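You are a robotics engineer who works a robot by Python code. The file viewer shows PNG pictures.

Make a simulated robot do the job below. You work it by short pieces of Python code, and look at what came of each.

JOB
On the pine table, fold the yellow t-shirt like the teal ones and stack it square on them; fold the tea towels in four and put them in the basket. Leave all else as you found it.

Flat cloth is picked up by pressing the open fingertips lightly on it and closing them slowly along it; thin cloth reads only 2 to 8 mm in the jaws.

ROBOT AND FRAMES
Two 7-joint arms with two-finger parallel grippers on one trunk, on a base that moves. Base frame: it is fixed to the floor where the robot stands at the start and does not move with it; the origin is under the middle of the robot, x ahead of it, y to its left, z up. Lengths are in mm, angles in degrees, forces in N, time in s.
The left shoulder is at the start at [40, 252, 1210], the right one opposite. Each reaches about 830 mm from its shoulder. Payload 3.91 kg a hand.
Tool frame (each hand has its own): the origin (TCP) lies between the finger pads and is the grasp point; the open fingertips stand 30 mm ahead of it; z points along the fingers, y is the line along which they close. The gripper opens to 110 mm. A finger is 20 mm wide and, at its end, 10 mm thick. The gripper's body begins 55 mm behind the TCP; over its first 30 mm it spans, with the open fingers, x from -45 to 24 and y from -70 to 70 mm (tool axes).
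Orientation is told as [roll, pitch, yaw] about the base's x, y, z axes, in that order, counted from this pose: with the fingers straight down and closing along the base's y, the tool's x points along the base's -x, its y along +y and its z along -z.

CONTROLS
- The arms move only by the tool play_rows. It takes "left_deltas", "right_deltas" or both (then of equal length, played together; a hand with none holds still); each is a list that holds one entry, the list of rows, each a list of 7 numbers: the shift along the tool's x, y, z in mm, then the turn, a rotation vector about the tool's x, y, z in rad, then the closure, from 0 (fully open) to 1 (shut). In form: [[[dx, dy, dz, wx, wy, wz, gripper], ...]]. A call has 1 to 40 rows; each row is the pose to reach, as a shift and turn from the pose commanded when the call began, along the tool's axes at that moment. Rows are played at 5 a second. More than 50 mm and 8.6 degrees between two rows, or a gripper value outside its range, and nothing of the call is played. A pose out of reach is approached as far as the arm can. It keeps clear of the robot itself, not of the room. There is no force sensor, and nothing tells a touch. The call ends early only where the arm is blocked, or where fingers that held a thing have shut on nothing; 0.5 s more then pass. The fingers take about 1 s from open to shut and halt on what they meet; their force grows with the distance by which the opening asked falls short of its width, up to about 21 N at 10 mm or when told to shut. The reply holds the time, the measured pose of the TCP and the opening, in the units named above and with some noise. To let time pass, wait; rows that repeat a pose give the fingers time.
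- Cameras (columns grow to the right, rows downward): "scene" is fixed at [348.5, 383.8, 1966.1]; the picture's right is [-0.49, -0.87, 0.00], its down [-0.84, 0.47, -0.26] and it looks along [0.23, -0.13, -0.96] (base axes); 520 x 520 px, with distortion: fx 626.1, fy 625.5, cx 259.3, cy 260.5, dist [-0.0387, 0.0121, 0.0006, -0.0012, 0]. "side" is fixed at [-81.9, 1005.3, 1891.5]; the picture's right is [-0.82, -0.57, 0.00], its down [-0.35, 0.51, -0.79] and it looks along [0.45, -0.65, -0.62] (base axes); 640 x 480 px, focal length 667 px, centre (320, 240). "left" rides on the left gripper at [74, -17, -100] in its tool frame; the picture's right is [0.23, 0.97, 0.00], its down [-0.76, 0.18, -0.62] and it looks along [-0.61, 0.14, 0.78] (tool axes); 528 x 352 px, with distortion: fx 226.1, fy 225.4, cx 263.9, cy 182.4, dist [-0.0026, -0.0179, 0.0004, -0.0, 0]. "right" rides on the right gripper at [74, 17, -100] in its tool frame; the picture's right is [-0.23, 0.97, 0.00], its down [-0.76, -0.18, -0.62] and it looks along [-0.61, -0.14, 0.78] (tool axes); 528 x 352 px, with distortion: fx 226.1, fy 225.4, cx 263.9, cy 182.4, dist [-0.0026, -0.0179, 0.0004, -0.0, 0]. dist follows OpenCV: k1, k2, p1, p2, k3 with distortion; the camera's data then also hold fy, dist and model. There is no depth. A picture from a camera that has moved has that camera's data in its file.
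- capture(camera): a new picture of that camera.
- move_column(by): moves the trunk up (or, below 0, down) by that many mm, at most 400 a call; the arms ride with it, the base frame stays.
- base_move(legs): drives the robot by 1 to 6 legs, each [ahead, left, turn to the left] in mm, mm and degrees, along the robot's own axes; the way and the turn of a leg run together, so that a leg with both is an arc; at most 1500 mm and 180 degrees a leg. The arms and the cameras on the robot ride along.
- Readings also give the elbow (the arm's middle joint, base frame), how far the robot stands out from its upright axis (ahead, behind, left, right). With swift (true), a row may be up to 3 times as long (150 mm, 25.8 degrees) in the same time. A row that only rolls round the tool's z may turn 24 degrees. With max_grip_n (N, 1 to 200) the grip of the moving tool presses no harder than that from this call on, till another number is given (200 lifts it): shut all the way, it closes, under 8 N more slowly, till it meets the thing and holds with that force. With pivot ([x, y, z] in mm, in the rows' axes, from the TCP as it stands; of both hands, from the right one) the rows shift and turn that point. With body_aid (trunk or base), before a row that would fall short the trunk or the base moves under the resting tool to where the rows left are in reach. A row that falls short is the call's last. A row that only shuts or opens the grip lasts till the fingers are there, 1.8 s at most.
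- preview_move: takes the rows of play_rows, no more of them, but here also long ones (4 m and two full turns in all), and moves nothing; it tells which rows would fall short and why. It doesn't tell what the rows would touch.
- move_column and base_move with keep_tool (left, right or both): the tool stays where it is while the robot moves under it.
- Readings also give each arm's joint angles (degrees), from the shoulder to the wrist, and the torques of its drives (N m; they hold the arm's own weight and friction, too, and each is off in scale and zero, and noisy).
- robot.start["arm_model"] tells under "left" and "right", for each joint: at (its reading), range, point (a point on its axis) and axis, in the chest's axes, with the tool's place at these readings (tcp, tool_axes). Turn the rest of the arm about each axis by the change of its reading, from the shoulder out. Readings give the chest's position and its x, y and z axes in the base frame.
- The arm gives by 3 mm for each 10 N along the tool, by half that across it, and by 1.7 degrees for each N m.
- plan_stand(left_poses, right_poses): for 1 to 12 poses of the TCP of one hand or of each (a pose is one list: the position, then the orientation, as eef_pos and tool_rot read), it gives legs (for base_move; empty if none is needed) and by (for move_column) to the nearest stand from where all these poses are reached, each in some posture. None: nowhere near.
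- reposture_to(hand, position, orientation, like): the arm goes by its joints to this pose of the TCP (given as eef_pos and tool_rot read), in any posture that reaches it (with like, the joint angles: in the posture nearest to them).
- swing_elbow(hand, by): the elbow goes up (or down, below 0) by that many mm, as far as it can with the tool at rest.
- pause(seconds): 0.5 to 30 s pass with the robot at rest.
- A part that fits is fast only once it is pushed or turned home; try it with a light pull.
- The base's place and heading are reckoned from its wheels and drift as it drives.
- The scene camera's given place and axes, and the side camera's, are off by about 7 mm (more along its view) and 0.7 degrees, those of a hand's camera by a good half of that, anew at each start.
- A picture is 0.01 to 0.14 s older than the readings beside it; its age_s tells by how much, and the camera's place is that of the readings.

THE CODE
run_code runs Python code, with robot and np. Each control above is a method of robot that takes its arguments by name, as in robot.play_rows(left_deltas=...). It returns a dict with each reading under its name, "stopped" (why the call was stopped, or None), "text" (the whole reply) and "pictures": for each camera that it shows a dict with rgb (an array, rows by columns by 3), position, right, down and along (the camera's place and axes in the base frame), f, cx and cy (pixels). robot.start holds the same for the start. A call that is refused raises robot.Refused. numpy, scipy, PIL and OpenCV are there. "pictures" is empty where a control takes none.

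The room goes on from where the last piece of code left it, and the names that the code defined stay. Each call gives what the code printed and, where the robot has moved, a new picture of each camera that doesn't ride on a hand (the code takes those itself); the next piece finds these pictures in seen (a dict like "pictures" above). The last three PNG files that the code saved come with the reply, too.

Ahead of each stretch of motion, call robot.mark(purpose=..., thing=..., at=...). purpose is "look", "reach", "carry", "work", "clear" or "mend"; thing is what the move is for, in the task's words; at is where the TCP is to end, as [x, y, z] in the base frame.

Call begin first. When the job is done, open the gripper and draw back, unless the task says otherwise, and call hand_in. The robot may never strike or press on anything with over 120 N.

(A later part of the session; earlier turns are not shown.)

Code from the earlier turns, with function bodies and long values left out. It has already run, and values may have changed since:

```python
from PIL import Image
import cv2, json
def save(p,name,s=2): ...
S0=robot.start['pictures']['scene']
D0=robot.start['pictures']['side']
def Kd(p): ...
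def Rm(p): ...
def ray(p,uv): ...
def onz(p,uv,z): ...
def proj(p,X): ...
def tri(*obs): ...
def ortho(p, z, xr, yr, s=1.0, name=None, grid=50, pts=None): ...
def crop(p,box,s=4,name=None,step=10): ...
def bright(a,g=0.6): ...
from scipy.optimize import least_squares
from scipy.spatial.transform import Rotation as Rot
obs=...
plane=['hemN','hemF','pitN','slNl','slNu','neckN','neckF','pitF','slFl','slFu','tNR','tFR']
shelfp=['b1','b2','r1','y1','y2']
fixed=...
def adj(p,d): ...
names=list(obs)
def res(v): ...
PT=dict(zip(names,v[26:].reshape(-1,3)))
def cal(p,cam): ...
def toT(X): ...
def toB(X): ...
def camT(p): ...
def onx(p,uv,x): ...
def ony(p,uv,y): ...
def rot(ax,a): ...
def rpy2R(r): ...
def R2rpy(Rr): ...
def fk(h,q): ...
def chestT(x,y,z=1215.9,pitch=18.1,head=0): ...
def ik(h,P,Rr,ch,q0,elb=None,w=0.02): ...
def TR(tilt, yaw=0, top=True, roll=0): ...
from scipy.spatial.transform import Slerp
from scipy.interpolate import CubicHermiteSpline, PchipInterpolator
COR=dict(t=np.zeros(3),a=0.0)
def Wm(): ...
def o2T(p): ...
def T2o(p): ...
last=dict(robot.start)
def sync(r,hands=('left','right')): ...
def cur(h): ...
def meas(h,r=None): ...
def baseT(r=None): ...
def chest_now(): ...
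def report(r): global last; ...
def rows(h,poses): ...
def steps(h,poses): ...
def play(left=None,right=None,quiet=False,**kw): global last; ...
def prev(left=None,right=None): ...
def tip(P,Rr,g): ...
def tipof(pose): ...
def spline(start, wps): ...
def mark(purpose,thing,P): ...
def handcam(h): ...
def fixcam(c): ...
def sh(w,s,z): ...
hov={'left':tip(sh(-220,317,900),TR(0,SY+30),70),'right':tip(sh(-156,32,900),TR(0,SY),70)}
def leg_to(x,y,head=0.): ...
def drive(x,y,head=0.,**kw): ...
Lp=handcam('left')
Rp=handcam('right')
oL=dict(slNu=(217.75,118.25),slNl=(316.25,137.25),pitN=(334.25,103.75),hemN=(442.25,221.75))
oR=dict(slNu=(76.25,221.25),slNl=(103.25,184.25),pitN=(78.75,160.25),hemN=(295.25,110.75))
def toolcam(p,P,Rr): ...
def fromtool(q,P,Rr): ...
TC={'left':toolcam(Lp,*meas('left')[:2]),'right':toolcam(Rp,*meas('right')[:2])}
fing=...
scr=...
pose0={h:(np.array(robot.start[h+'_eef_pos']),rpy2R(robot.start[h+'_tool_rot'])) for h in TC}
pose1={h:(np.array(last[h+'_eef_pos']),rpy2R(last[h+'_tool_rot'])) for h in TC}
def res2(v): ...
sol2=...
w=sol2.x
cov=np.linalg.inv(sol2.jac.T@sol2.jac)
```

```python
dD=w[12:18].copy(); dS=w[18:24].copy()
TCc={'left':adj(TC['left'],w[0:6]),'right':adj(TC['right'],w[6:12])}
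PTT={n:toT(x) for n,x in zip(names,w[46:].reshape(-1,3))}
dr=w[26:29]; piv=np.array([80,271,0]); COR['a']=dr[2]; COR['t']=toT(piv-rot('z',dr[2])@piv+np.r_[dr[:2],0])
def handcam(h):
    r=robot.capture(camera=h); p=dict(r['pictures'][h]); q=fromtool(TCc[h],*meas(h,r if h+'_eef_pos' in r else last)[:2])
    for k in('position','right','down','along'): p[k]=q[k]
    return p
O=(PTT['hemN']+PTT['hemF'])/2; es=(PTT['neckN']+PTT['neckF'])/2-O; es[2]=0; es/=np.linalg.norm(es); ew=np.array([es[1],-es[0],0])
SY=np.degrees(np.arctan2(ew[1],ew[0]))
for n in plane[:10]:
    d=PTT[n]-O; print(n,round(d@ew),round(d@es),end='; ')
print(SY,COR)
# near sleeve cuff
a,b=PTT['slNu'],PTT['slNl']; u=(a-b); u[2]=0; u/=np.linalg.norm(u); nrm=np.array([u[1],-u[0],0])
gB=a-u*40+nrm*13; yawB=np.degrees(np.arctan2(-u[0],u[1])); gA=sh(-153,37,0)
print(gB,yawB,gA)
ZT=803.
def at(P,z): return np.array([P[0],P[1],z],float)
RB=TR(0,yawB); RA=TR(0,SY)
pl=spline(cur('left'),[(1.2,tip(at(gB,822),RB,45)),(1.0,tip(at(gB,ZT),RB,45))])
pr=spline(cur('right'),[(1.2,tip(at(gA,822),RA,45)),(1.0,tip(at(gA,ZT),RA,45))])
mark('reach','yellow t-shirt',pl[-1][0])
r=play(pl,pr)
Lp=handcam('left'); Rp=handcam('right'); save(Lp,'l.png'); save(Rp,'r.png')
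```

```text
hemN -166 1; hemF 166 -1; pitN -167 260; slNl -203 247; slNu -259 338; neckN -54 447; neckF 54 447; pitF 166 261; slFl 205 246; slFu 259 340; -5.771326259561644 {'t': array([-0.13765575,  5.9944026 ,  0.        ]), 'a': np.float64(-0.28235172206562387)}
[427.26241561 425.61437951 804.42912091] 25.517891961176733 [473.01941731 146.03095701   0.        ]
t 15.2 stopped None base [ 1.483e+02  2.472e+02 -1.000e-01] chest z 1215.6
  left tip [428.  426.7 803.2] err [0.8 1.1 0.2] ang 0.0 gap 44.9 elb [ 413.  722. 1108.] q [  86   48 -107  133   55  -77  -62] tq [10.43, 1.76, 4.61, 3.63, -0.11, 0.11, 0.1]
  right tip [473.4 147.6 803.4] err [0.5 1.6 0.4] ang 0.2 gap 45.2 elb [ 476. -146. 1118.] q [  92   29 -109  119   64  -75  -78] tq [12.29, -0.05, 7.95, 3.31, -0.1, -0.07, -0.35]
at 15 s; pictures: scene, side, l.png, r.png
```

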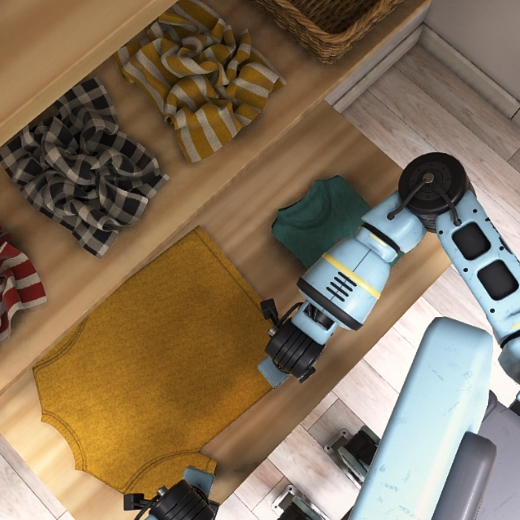

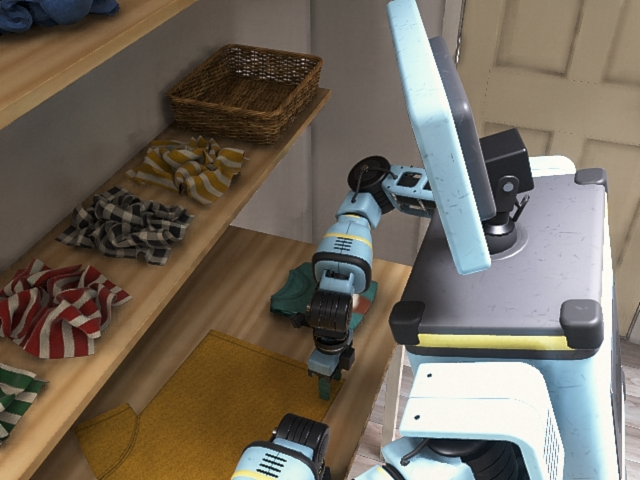

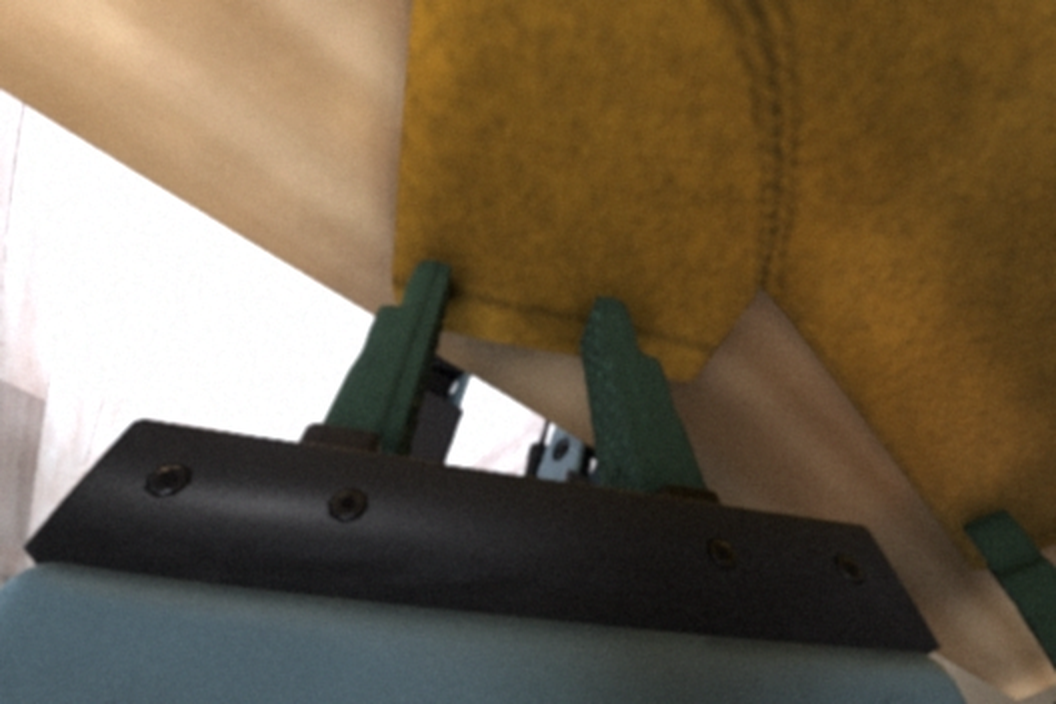

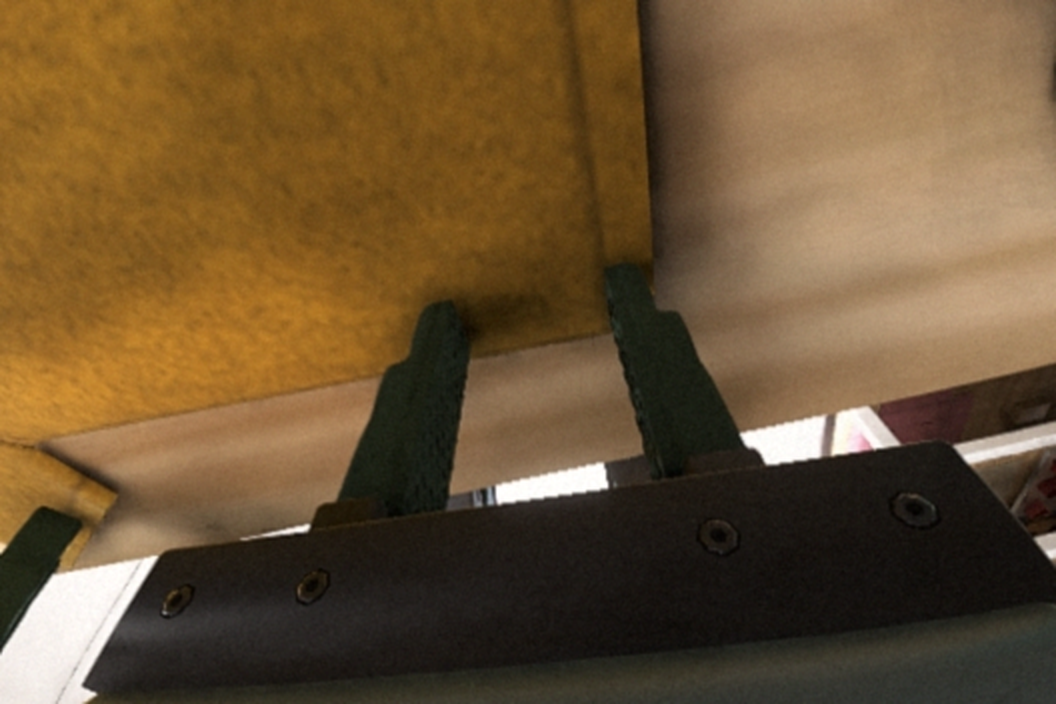

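```python
def Jz(h):
    q=np.array(last[h+'_joint angles']); p,r,pts,axs=fk(h,q); c,Rc=chest_now(); t=p+30*r[:,2]
    return np.array([(Rc@np.cross(axs[i],t-pts[i]))/1000 for i in range(7)])
def tq(n=6):
    rs=[robot.capture(camera='left') for i in range(n)]
    return {h:np.mean([r.get(h+'_joint torques',last[h+'_joint torques']) for r in rs],0) for h in('left','right')}
r=robot.capture(camera='left'); print(r.keys())
t0={h:np.array(last[h+'_joint torques']) for h in('left','right')}
def dz(h,d,n=2):
    P,Rr,g=cur(h); return [(P+np.array([0,0,d*(i+1)/n]),Rr,g) for i in range(n)]
r=play(dz('left',-3),dz('right',-3))
for h in t0: print(h,'Jz',Jz(h)[:,2].round(2),'dtq',(np.array(r[h+'_joint torques'])-t0[h]).round(2))
```

```text
dict_keys(['stopped', 'text', 'taken', 'pictures'])
t 16.0 stopped None base [ 1.483e+02  2.472e+02 -1.000e-01] chest z 1215.7
  left tip [427.6 426.6 801. ] err [0.2 1.  1. ] ang 0.1 gap 44.9 elb [ 413.  723. 1107.] q [  85   48 -107  133   55  -77  -63] tq [9.89, 2.11, 3.93, 3.39, -0.08, 0.22, 0.1]
  right tip [473.2 147.4 800.2] err [0.3 1.4 0.2] ang 0.2 gap 45.2 elb [ 476. -145. 1116.] q [  92   29 -109  119   64  -74  -79] tq [12.62, 0.09, 7.75, 3.73, 0.03, -0.19, -0.27]
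left Jz [ 0.24 -0.03  0.22  0.17 -0.    0.   -0.  ] dtq [-0.54  0.35 -0.68 -0.24  0.03  0.11  0.  ]
right Jz [ 0.29 -0.04  0.27  0.12  0.   -0.   -0.  ] dtq [ 0.33  0.14 -0.2   0.42  0.13 -0.12  0.08]
at 16 s; pictures: scene, side
```

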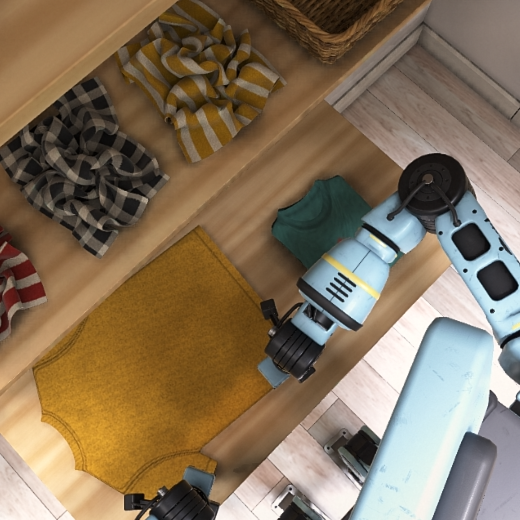

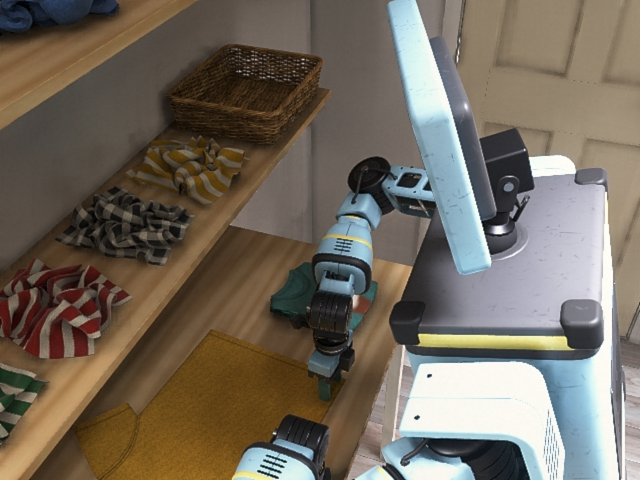

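```python
r=play(dz('left',-0.7),dz('right',-3))
for h in t0: print(h,'dtq',(np.array(r[h+'_joint torques'])-t0[h]).round(2))
```

```text
t 17.9 stopped None base [ 1.483e+02  2.472e+02 -1.000e-01] chest z 1215.9
  left tip [427.5 426.6 800.9] err [0.1 1.1 1.6] ang 0.1 gap 44.9 elb [ 413.  723. 1107.] q [  85   48 -107  133   55  -77  -63] tq [9.05, 1.28, 3.49, 2.94, -0.07, 0.3, 0.06]
  right tip [473.2 147.5 799.7] err [0.2 1.6 2.7] ang 0.2 gap 45.2 elb [ 476. -145. 1116.] q [  92   29 -109  119   64  -74  -79] tq [10.98, -0.06, 6.24, 2.8, -0.03, -0.01, -0.28]
left dtq [-1.38 -0.48 -1.12 -0.69  0.04  0.19 -0.04]
right dtq [-1.31 -0.01 -1.71 -0.51  0.07  0.06  0.07]
at 18 s; pictures: scene, side
```

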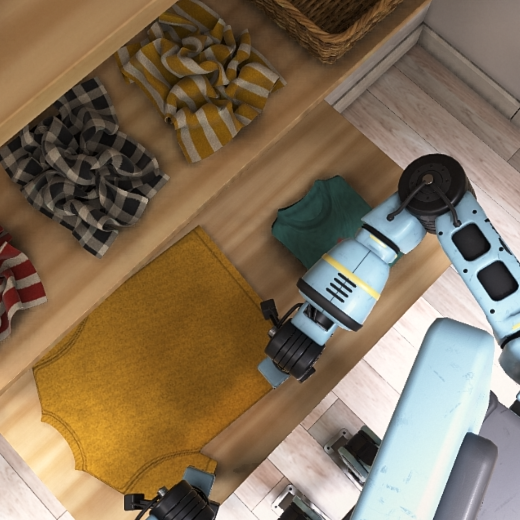

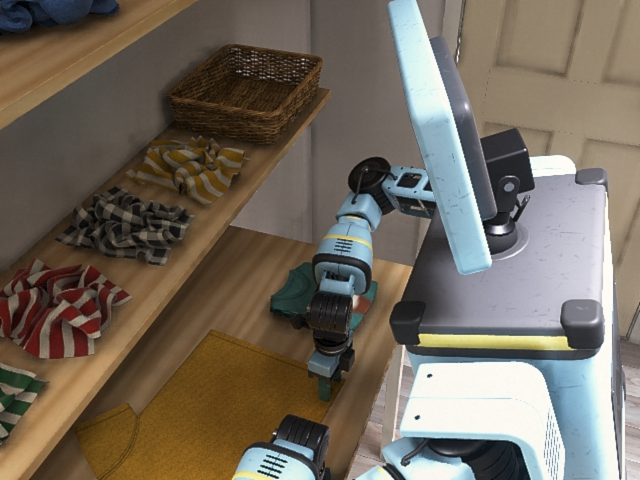

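```python
def closing(start,shift,n=7,g1=0.):
    P,Rr,g=start; out=[]
    for i in range(1,n+1):
        a=i/n; out.append((P+np.array(shift)*a,Rr,g+(g1-g)*a))
    return out
mark('work','yellow t-shirt',cur('left')[0])
r=play(closing(cur('left'),-u*16),closing(cur('right'),es*19+np.array([0,0,0.7])))
Lp=handcam('left'); Rp=handcam('right'); save(Lp,'l.png'); save(Rp,'r.png')
```

```text
t 19.8 stopped None base [ 1.483e+02  2.472e+02 -1.000e-01] chest z 1215.7
  left tip [434.2 412.8 801.1] err [0.  1.6 1.8] ang 0.2 gap 4.1 elb [ 423.  710. 1103.] q [  85   45 -106  131   56  -78  -62] tq [10.31, 1.04, 4.31, 2.76, -0.27, 0.19, 0.15]
  right tip [475. 166. 800.] err [-0.   1.2  2.3] ang 0.3 gap 8.8 elb [ 483. -127. 1112.] q [  92   26 -108  117   64  -75  -78] tq [11.35, 0.4, 7.23, 3.29, -0.1, 0.19, -0.3]
at 20 s; pictures: scene, side, l.png, r.png
```

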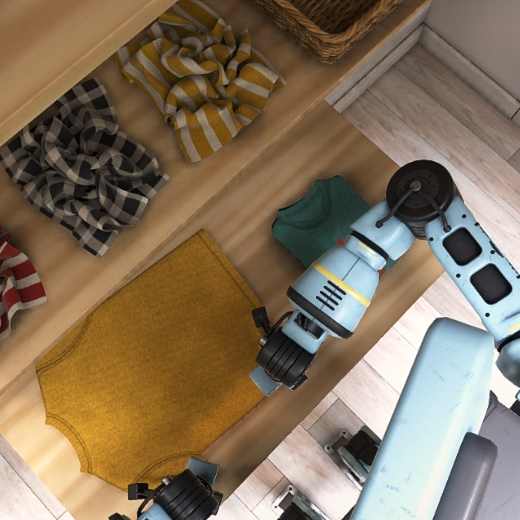

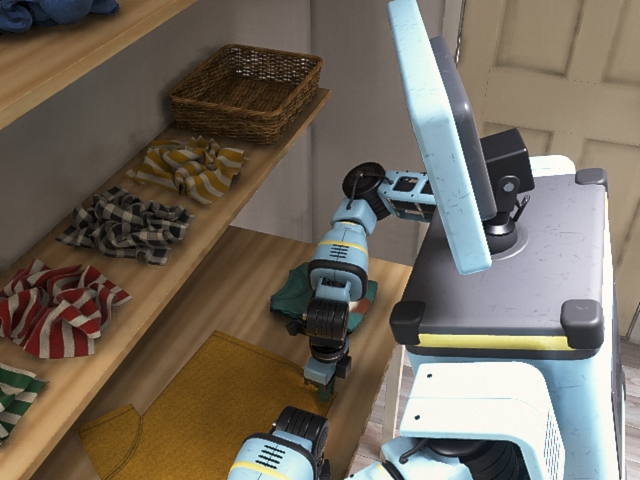

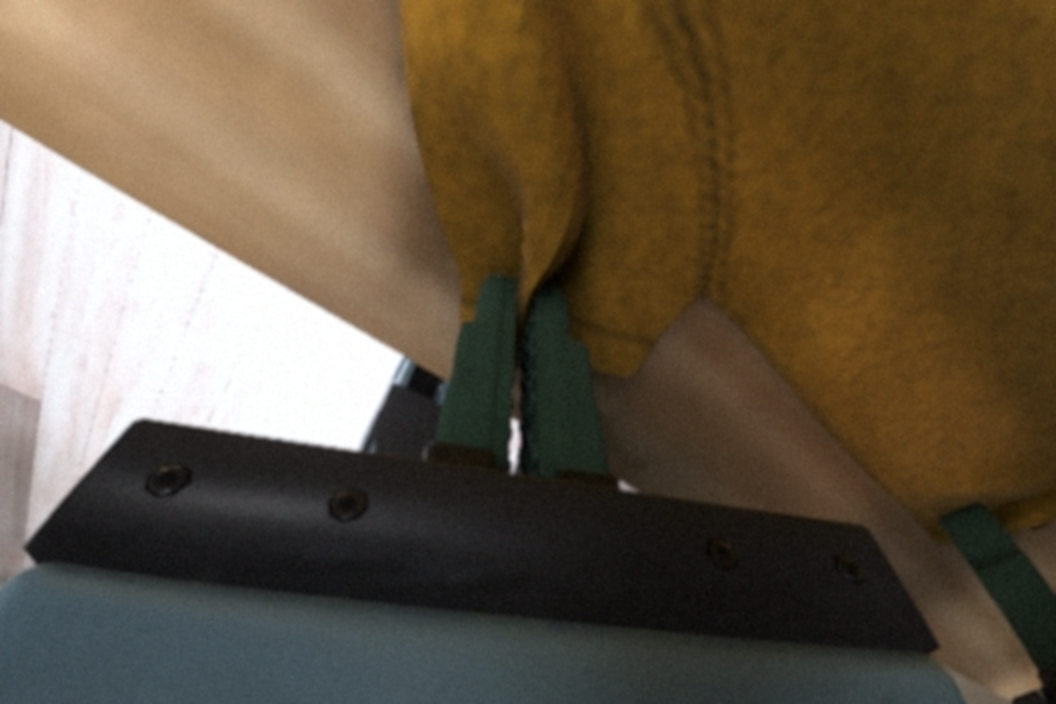

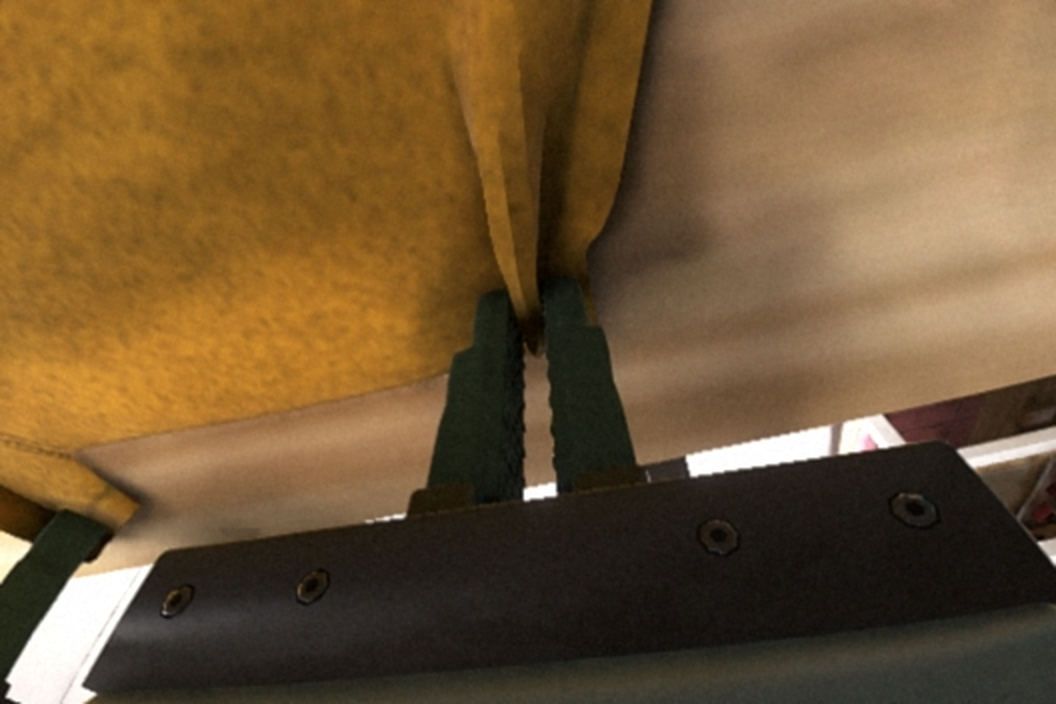

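```python
def views():
    return camT(cal(seen['scene'],'scene')),camT(cal(seen['side'],'side'))
def gam(p,g=0.7):
    q=dict(p); q['rgb']=bright(p['rgb'],g); return q
def top(z=803,xr=(370,990),yr=(-230,630),s=1.3,pts=None,cams='sd',g=0.75):
    S,D=fixcam('scene'),fixcam('side')
    if 's' in cams: ortho(gam(S,g),z,xr,yr,s,'top_scene.png',pts=pts)
    if 'd' in cams: ortho(gam(D,g),z,xr,yr,s,'top_side.png',pts=pts)
    return S,D
S,D=top(pts=[PTT[n] for n in plane[:10]])
```

```text
at 20 s; pictures: top_scene.png, top_side.png
```

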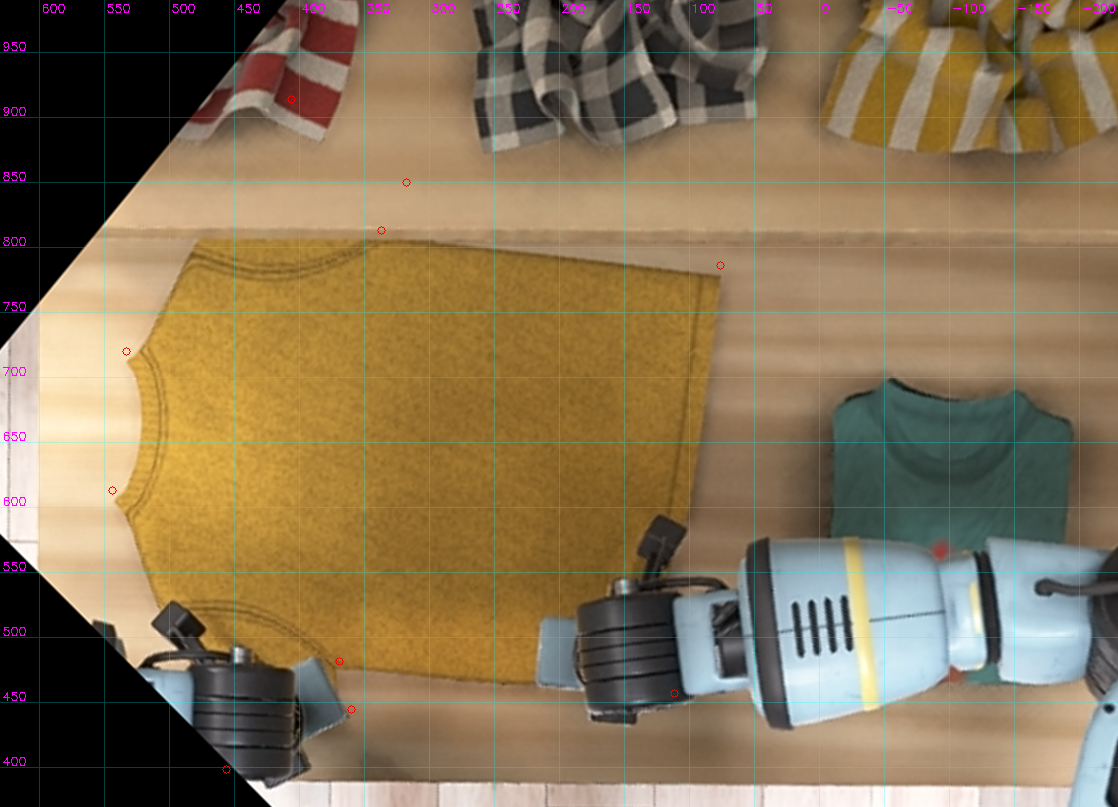

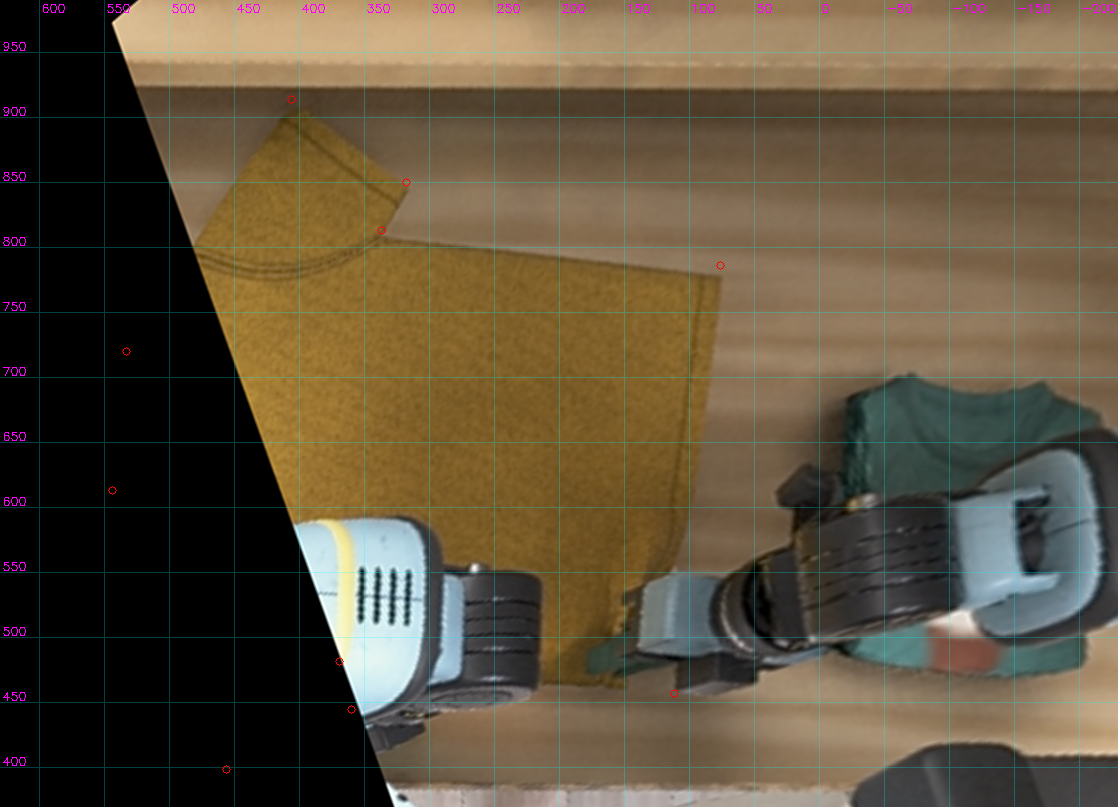

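```python
O=O+np.array([-8,-1,0])
BOX={'shelf':((699,-482,1130),(990,787,1155)),'upper':((699,-482,1563),(990,787,1586)),'wall':((982,-1200,0),(1100,1500,2500)),'table':((386,-296,770),(980,603,800))}
def dbox(p,b):
    lo,hi=np.array(b[0]),np.array(b[1]); return np.linalg.norm(np.maximum(np.maximum(lo-p,p-hi),0),axis=-1)
def spheres(h,pts,P,Rr):
    S=[];a=np.linspace(0,1,8)
    for t in a: S.append((pts[1]*(1-t)+pts[3]*t,58,'upper'))
    for t in a: S.append((pts[3]*(1-t)+pts[5]*t,60 if t<0.8 else 50,'fore'))
    S.append((pts[5],55,'wrist')); S.append((P+Rr@[0,0,-135],45,'flange'))
    for y in(-45,0,45): S.append((P+Rr@[-10,y,-85],38,'body'))
    S.append((P+Rr@[80,-17 if h=='left' else 17,-105],30,'cam'))
    return S
def check(left=None,right=None,ch=None,q0=None,step=1,verbose=False):
    ch=ch or chest_now(); out={}
    for h,poses in(('left',left),('right',right)):
        if poses is None: continue
        q=np.array(last[h+'_joint angles'],float) if q0 is None else np.array(q0[h],float); best={}; emax=0; Q=[]; SS=[]
        for i,(P,Rr,g) in list(enumerate(poses))[::-1][::step][::-1]:
            q,e,pts=ik(h,P,Rr,ch,q); emax=max(emax,e); Q.append(q); S=spheres(h,pts,P,Rr); SS.append(S)
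            if verbose: print(h,i,tipof((P,Rr)).round(),q.round(),round(e,1),pts[3].round())
            for c,rad,nm in S:
                for bn,b in BOX.items():
                    d=dbox(c,b)-rad
                    if d<best.get(bn,(1e9,))[0]: best[bn]=(round(float(d)),nm,i)
        Q=np.array(Q); out[h]=SS; out['q'+h]=q
        print(h,'ikerr',round(emax,1),best,'qmin',Q.min(0).round(),'qmax',Q.max(0).round())
    if 'left' in out and 'right' in out:
        d=min((round(float(np.linalg.norm(a[0]-b[0])-a[1]-b[1])),a[2],b[2],i) for i,(A,B) in enumerate(zip(out['left'],out['right'])) for a in A for b in B); print('arm-arm',d)
    return out
def ease(t): return t*t*(3-2*t)
def arc(P0,P1,h,Rf,n,g=0.,p=1.0):
    out=[]
    for i in range(1,n+1):
        t=i/n; a=0.5*t+0.5*ease(t); ph=np.pi*a; b=(1-np.cos(ph))/2
        P=P0+(P1-P0)*b+np.array([0,0,h*np.sin(ph)**p]); out.append(tip(P,Rf(a),g))
    return out
def ws(P): d=np.array(P)-O; return round(float(d@ew),1),round(float(d@es),1)
PL0,PR0=tipof(cur('left')),tipof(cur('right')); print(ws(PL0),ws(PR0))
PL1=sh(41,ws(PL0)[1],812); PR1=sh(-28,ws(PR0)[1],812)
yawB1=2*SY-yawB
fl=arc(PL0,PL1,112,lambda a:TR(np.interp(a,[0,.35,.6,.8,1],[0,-12,-4,8,5]),yawB+(yawB1-yawB)*ease(a)),20)
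fr=arc(PR0,PR1,52,lambda a:TR(np.interp(a,[0,.5,1],[0,-25,-35]),SY),20)
check(fl,fr); prev(fl,fr)
```

```text
(-210.5, 298.7) (-145.1, 57.8)
left ikerr 0.0 {'shelf': (16, 'wrist', 15), 'upper': (376, 'fore', 10), 'wall': (203, 'cam', 19), 'table': (87, 'body', 0)} qmin [  86.   28. -105.   82.   58.  -86. -159.] qmax [102.  47. -95. 132.  90. -68. -63.]
right ikerr 0.0 {'shelf': (34, 'wrist', 12), 'upper': (421, 'fore', 8), 'wall': (210, 'wrist', 19), 'table': (47, 'cam', 19)} qmin [  89.   12. -108.   57.   66.  -94. -131.] qmax [ 94.  27. -96. 116. 107. -75. -79.]
arm-arm (83, 'body', 'body', 0)
left rows 20 max step [23.9  6.2]
right rows 20 max step [13.   3.1]
every row is in reach
at 20 s; pictures: scene, side
```

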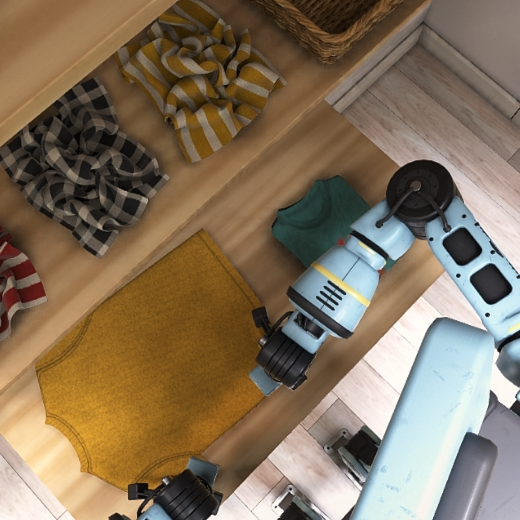

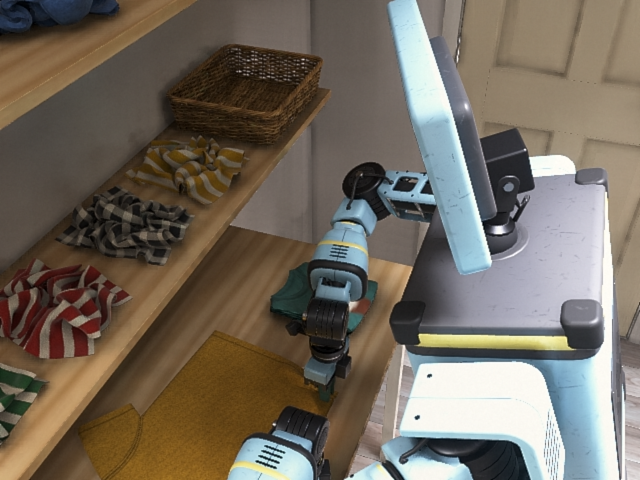

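```python
fl=arc(PL0,PL1,112,lambda a:TR(np.interp(a,[0,.35,.6,.8,1],[0,-12,0,12,6]),yawB+(yawB1-yawB)*ease(a)),20)
fr=arc(PR0,PR1,52,lambda a:TR(np.interp(a,[0,.5,1],[0,-22,-30]),SY),20)
mark('work','yellow t-shirt',fl[-1][0])
r=play(fl[:12],fr[:12])
def hands(s=2,g=0.7):
    global Lp,Rp
    Lp=handcam('left'); Rp=handcam('right'); save(gam(Lp,g),'l.png',s); save(gam(Rp,g),'r.png',s)
hands()
```

```text
t 22.9 stopped None base [ 1.483e+02  2.472e+02 -1.000e-01] chest z 1215.9
  left tip [607.  395.  911.3] err [ 0.3  1.2 -0.4] ang 0.2 gap 4.1 elb [ 472.  672. 1181.] q [ 103   37  -97  106   82  -81 -127] tq [16.66, 0.75, 7.5, 1.16, -0.1, 0.03, 0.12]
  right tip [554.8 158.4 855.8] err [-0.5  1.5  0.1] ang 0.3 gap 3.7 elb [ 495. -111. 1132.] q [  95   23  -97   87  101  -85 -112] tq [17.42, 0.84, 9.14, 2.4, 0.3, -0.25, -0.25]
at 24 s; pictures: scene, side, l.png, r.png
```

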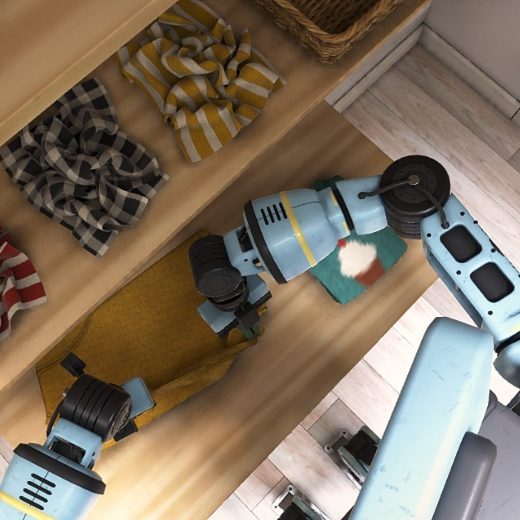

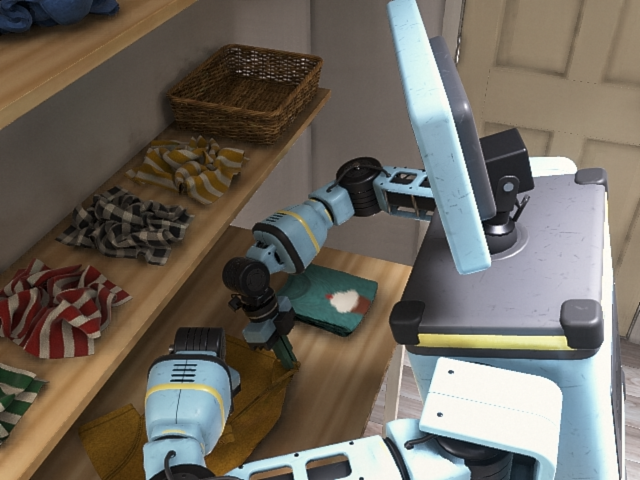

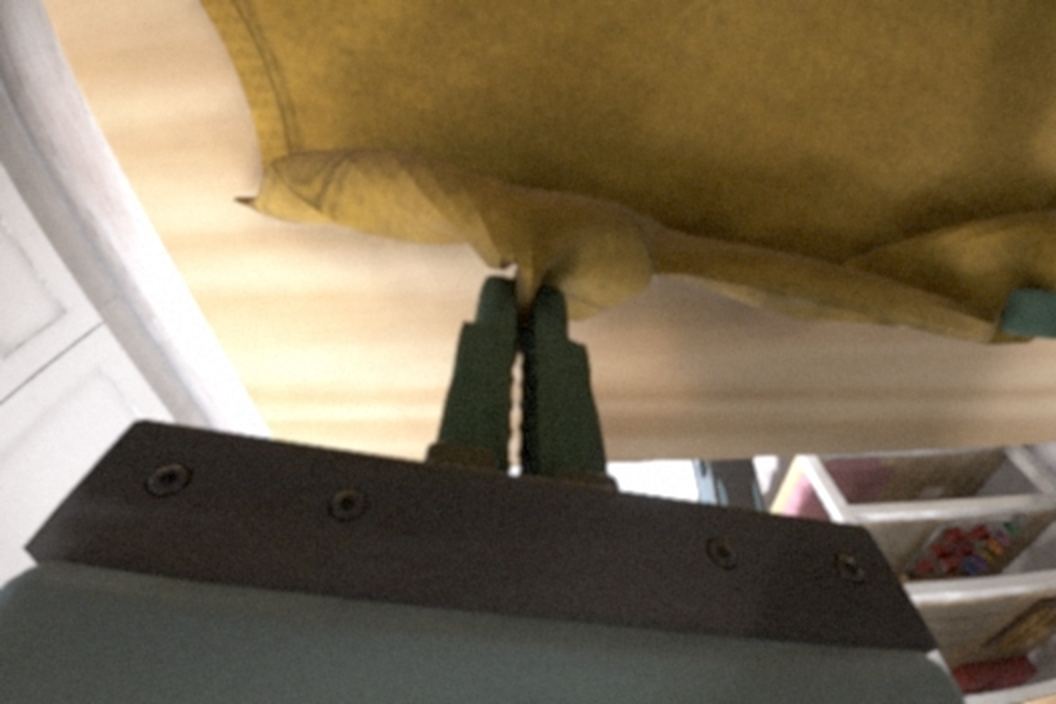

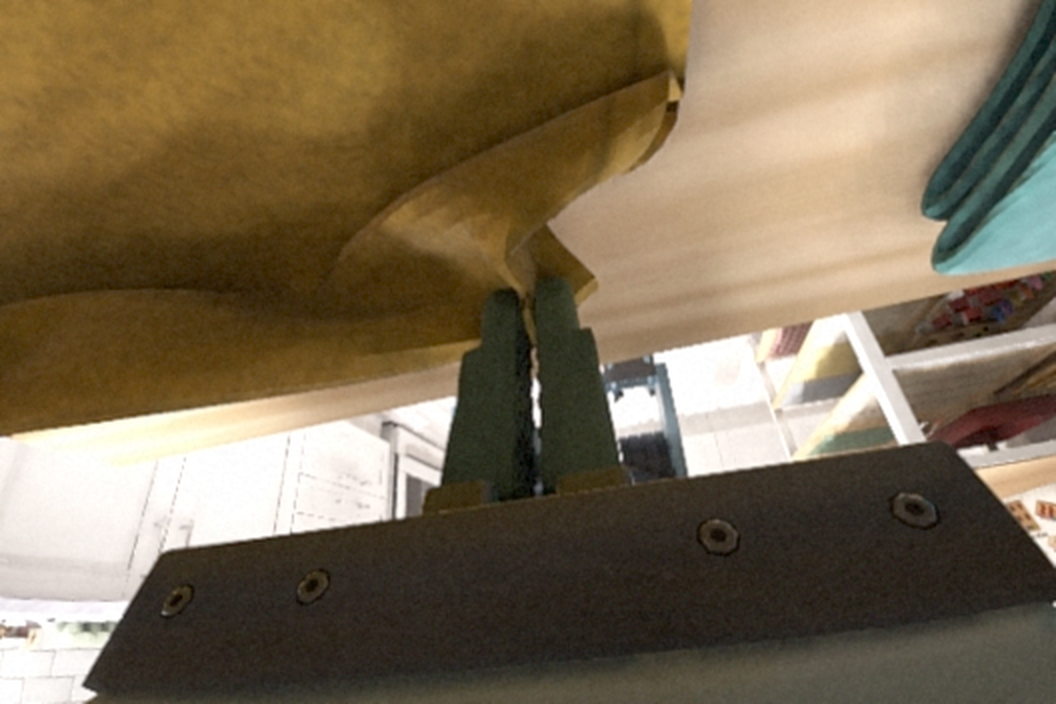

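```python
r=play(fl[12:],fr[12:])
hands(1.5)
S,D=top(cams='s',pts=[sh(-88,s,0) for s in range(0,450,50)]+[sh(88,s,0) for s in range(0,450,50)])
```

```text
t 25.7 stopped None base [ 1.483e+02  2.472e+02 -1.000e-01] chest z 1215.4
  left tip [684.1 386.7 812.2] err [-0.4  0.7  0.2] ang 0.3 gap 4.1 elb [ 486.  630. 1131.] q [  94   29 -100   84   77  -66 -158] tq [17.65, 0.95, 6.68, 1.0, 0.01, 0.11, 0.02]
  right tip [591.7 154.4 812.4] err [0.2 1.3 0.4] ang 0.0 gap 3.7 elb [ 499.  -66. 1105.] q [  90   15  -98   64  104  -89 -127] tq [17.81, 0.6, 7.54, 2.2, 0.31, -0.47, -0.26]
at 26 s; pictures: scene, side, l.png, r.png, top_scene.png
```

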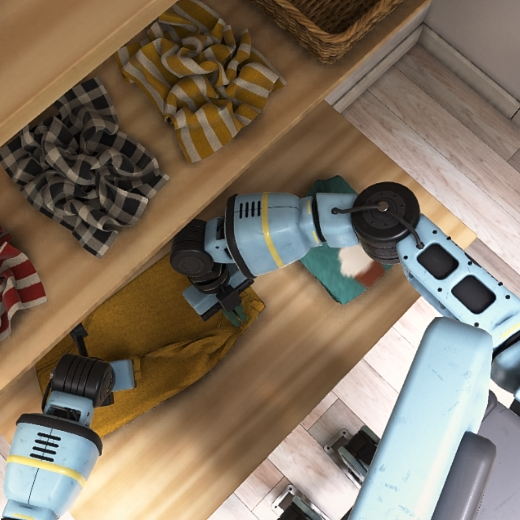

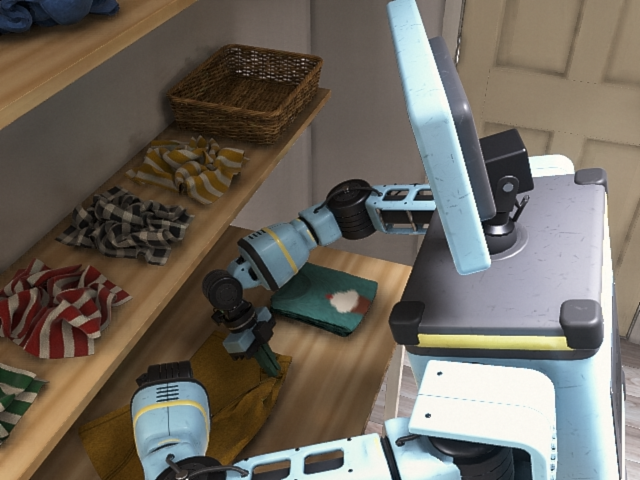

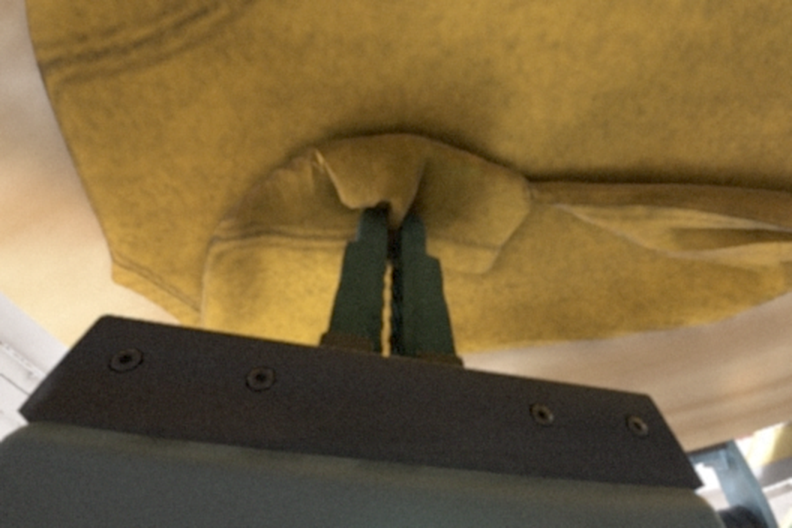

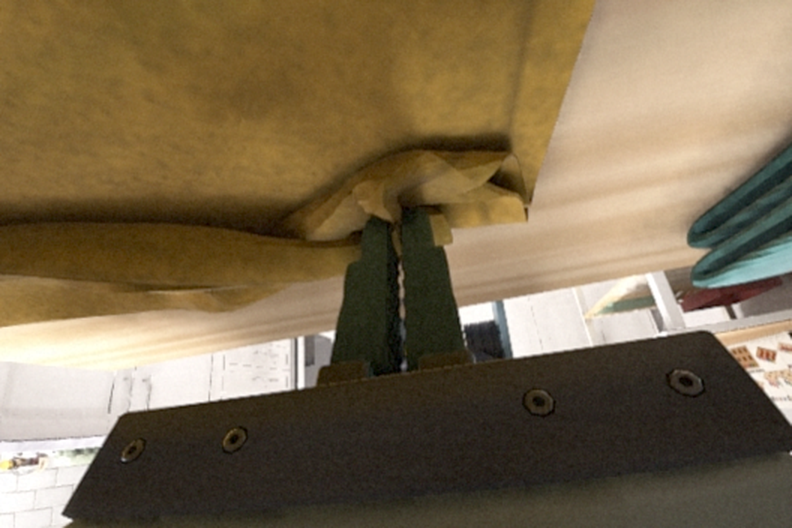

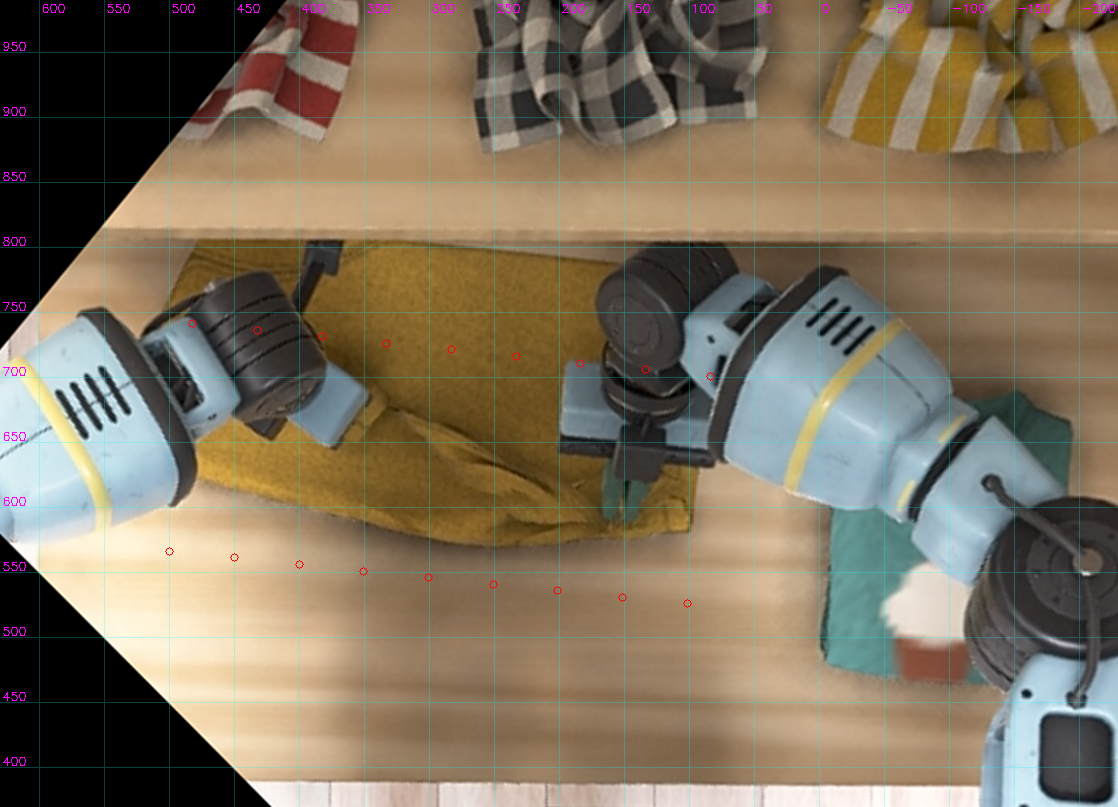

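```python
bl=fl[::-1][1:]+[tip(at(PL0,801),RB,0)]; br=fr[::-1][1:]+[tip(at(PR0,800),RA,0)]
bl=bl[::-1][::1][::-1]; 
idx=[0,1,2,4,5,7,8,10,11,13,14,16,17,18,19]
bl=[bl[i] for i in idx]; br=[br[i] for i in idx]
try: print(steps('left',bl),steps('right',br))
except Exception as e: print(e)
def resample(start,poses,n):
    ps=[start]+list(poses); t=np.linspace(0,1,len(ps)); P=np.array([tipof(p) for p in ps]); G=[p[2] for p in ps]
    sl=Slerp(t,Rot.from_matrix([p[1] for p in ps])); f=PchipInterpolator(t,P)
    return [tip(f(a),sl(a).as_matrix(),float(np.interp(a,t,G))) for a in np.linspace(0,1,n+1)[1:]]
bl=resample(cur('left'),fl[::-1][1:]+[tip(at(PL0,801),RB,0)],16); br=resample(cur('right'),fr[::-1][1:]+[tip(at(PR0,800),RA,0)],16)
bl+=closing(bl[-1],u*16,4,45); br+=closing(br[-1],-es*19,4,45)
mark('mend','yellow t-shirt',bl[-1][0])
r=play(bl,br)
hands(1.5)
S,D=top(cams='s',pts=[sh(-88,s,0) for s in range(0,450,50)]+[sh(88,s,0) for s in range(0,450,50)])
```

```text
(np.float64(46.8373971614667), np.float64(13.093410780601364)) (np.float64(24.723003403820613), np.float64(5.192000000000004))
t 30.3 stopped None base [ 1.483e+02  2.472e+02 -1.000e-01] chest z 1215.4
  left tip [427.  427.1 801.1] err [-0.2  1.6  0.1] ang 0.1 gap 44.9 elb [ 413.  724. 1108.] q [  86   48 -108  133   55  -77  -62] tq [10.02, 2.06, 3.89, 3.52, 0.08, -0.18, 0.1]
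  right tip [473.2 147.3 800.4] err [0.1 1.4 0.4] ang 0.1 gap 44.9 elb [ 479. -144. 1121.] q [  93   29 -110  119   64  -74  -78] tq [12.28, 0.18, 7.44, 3.34, 0.1, -0.32, -0.27]
at 30 s; pictures: scene, side, l.png, r.png, top_scene.png
```

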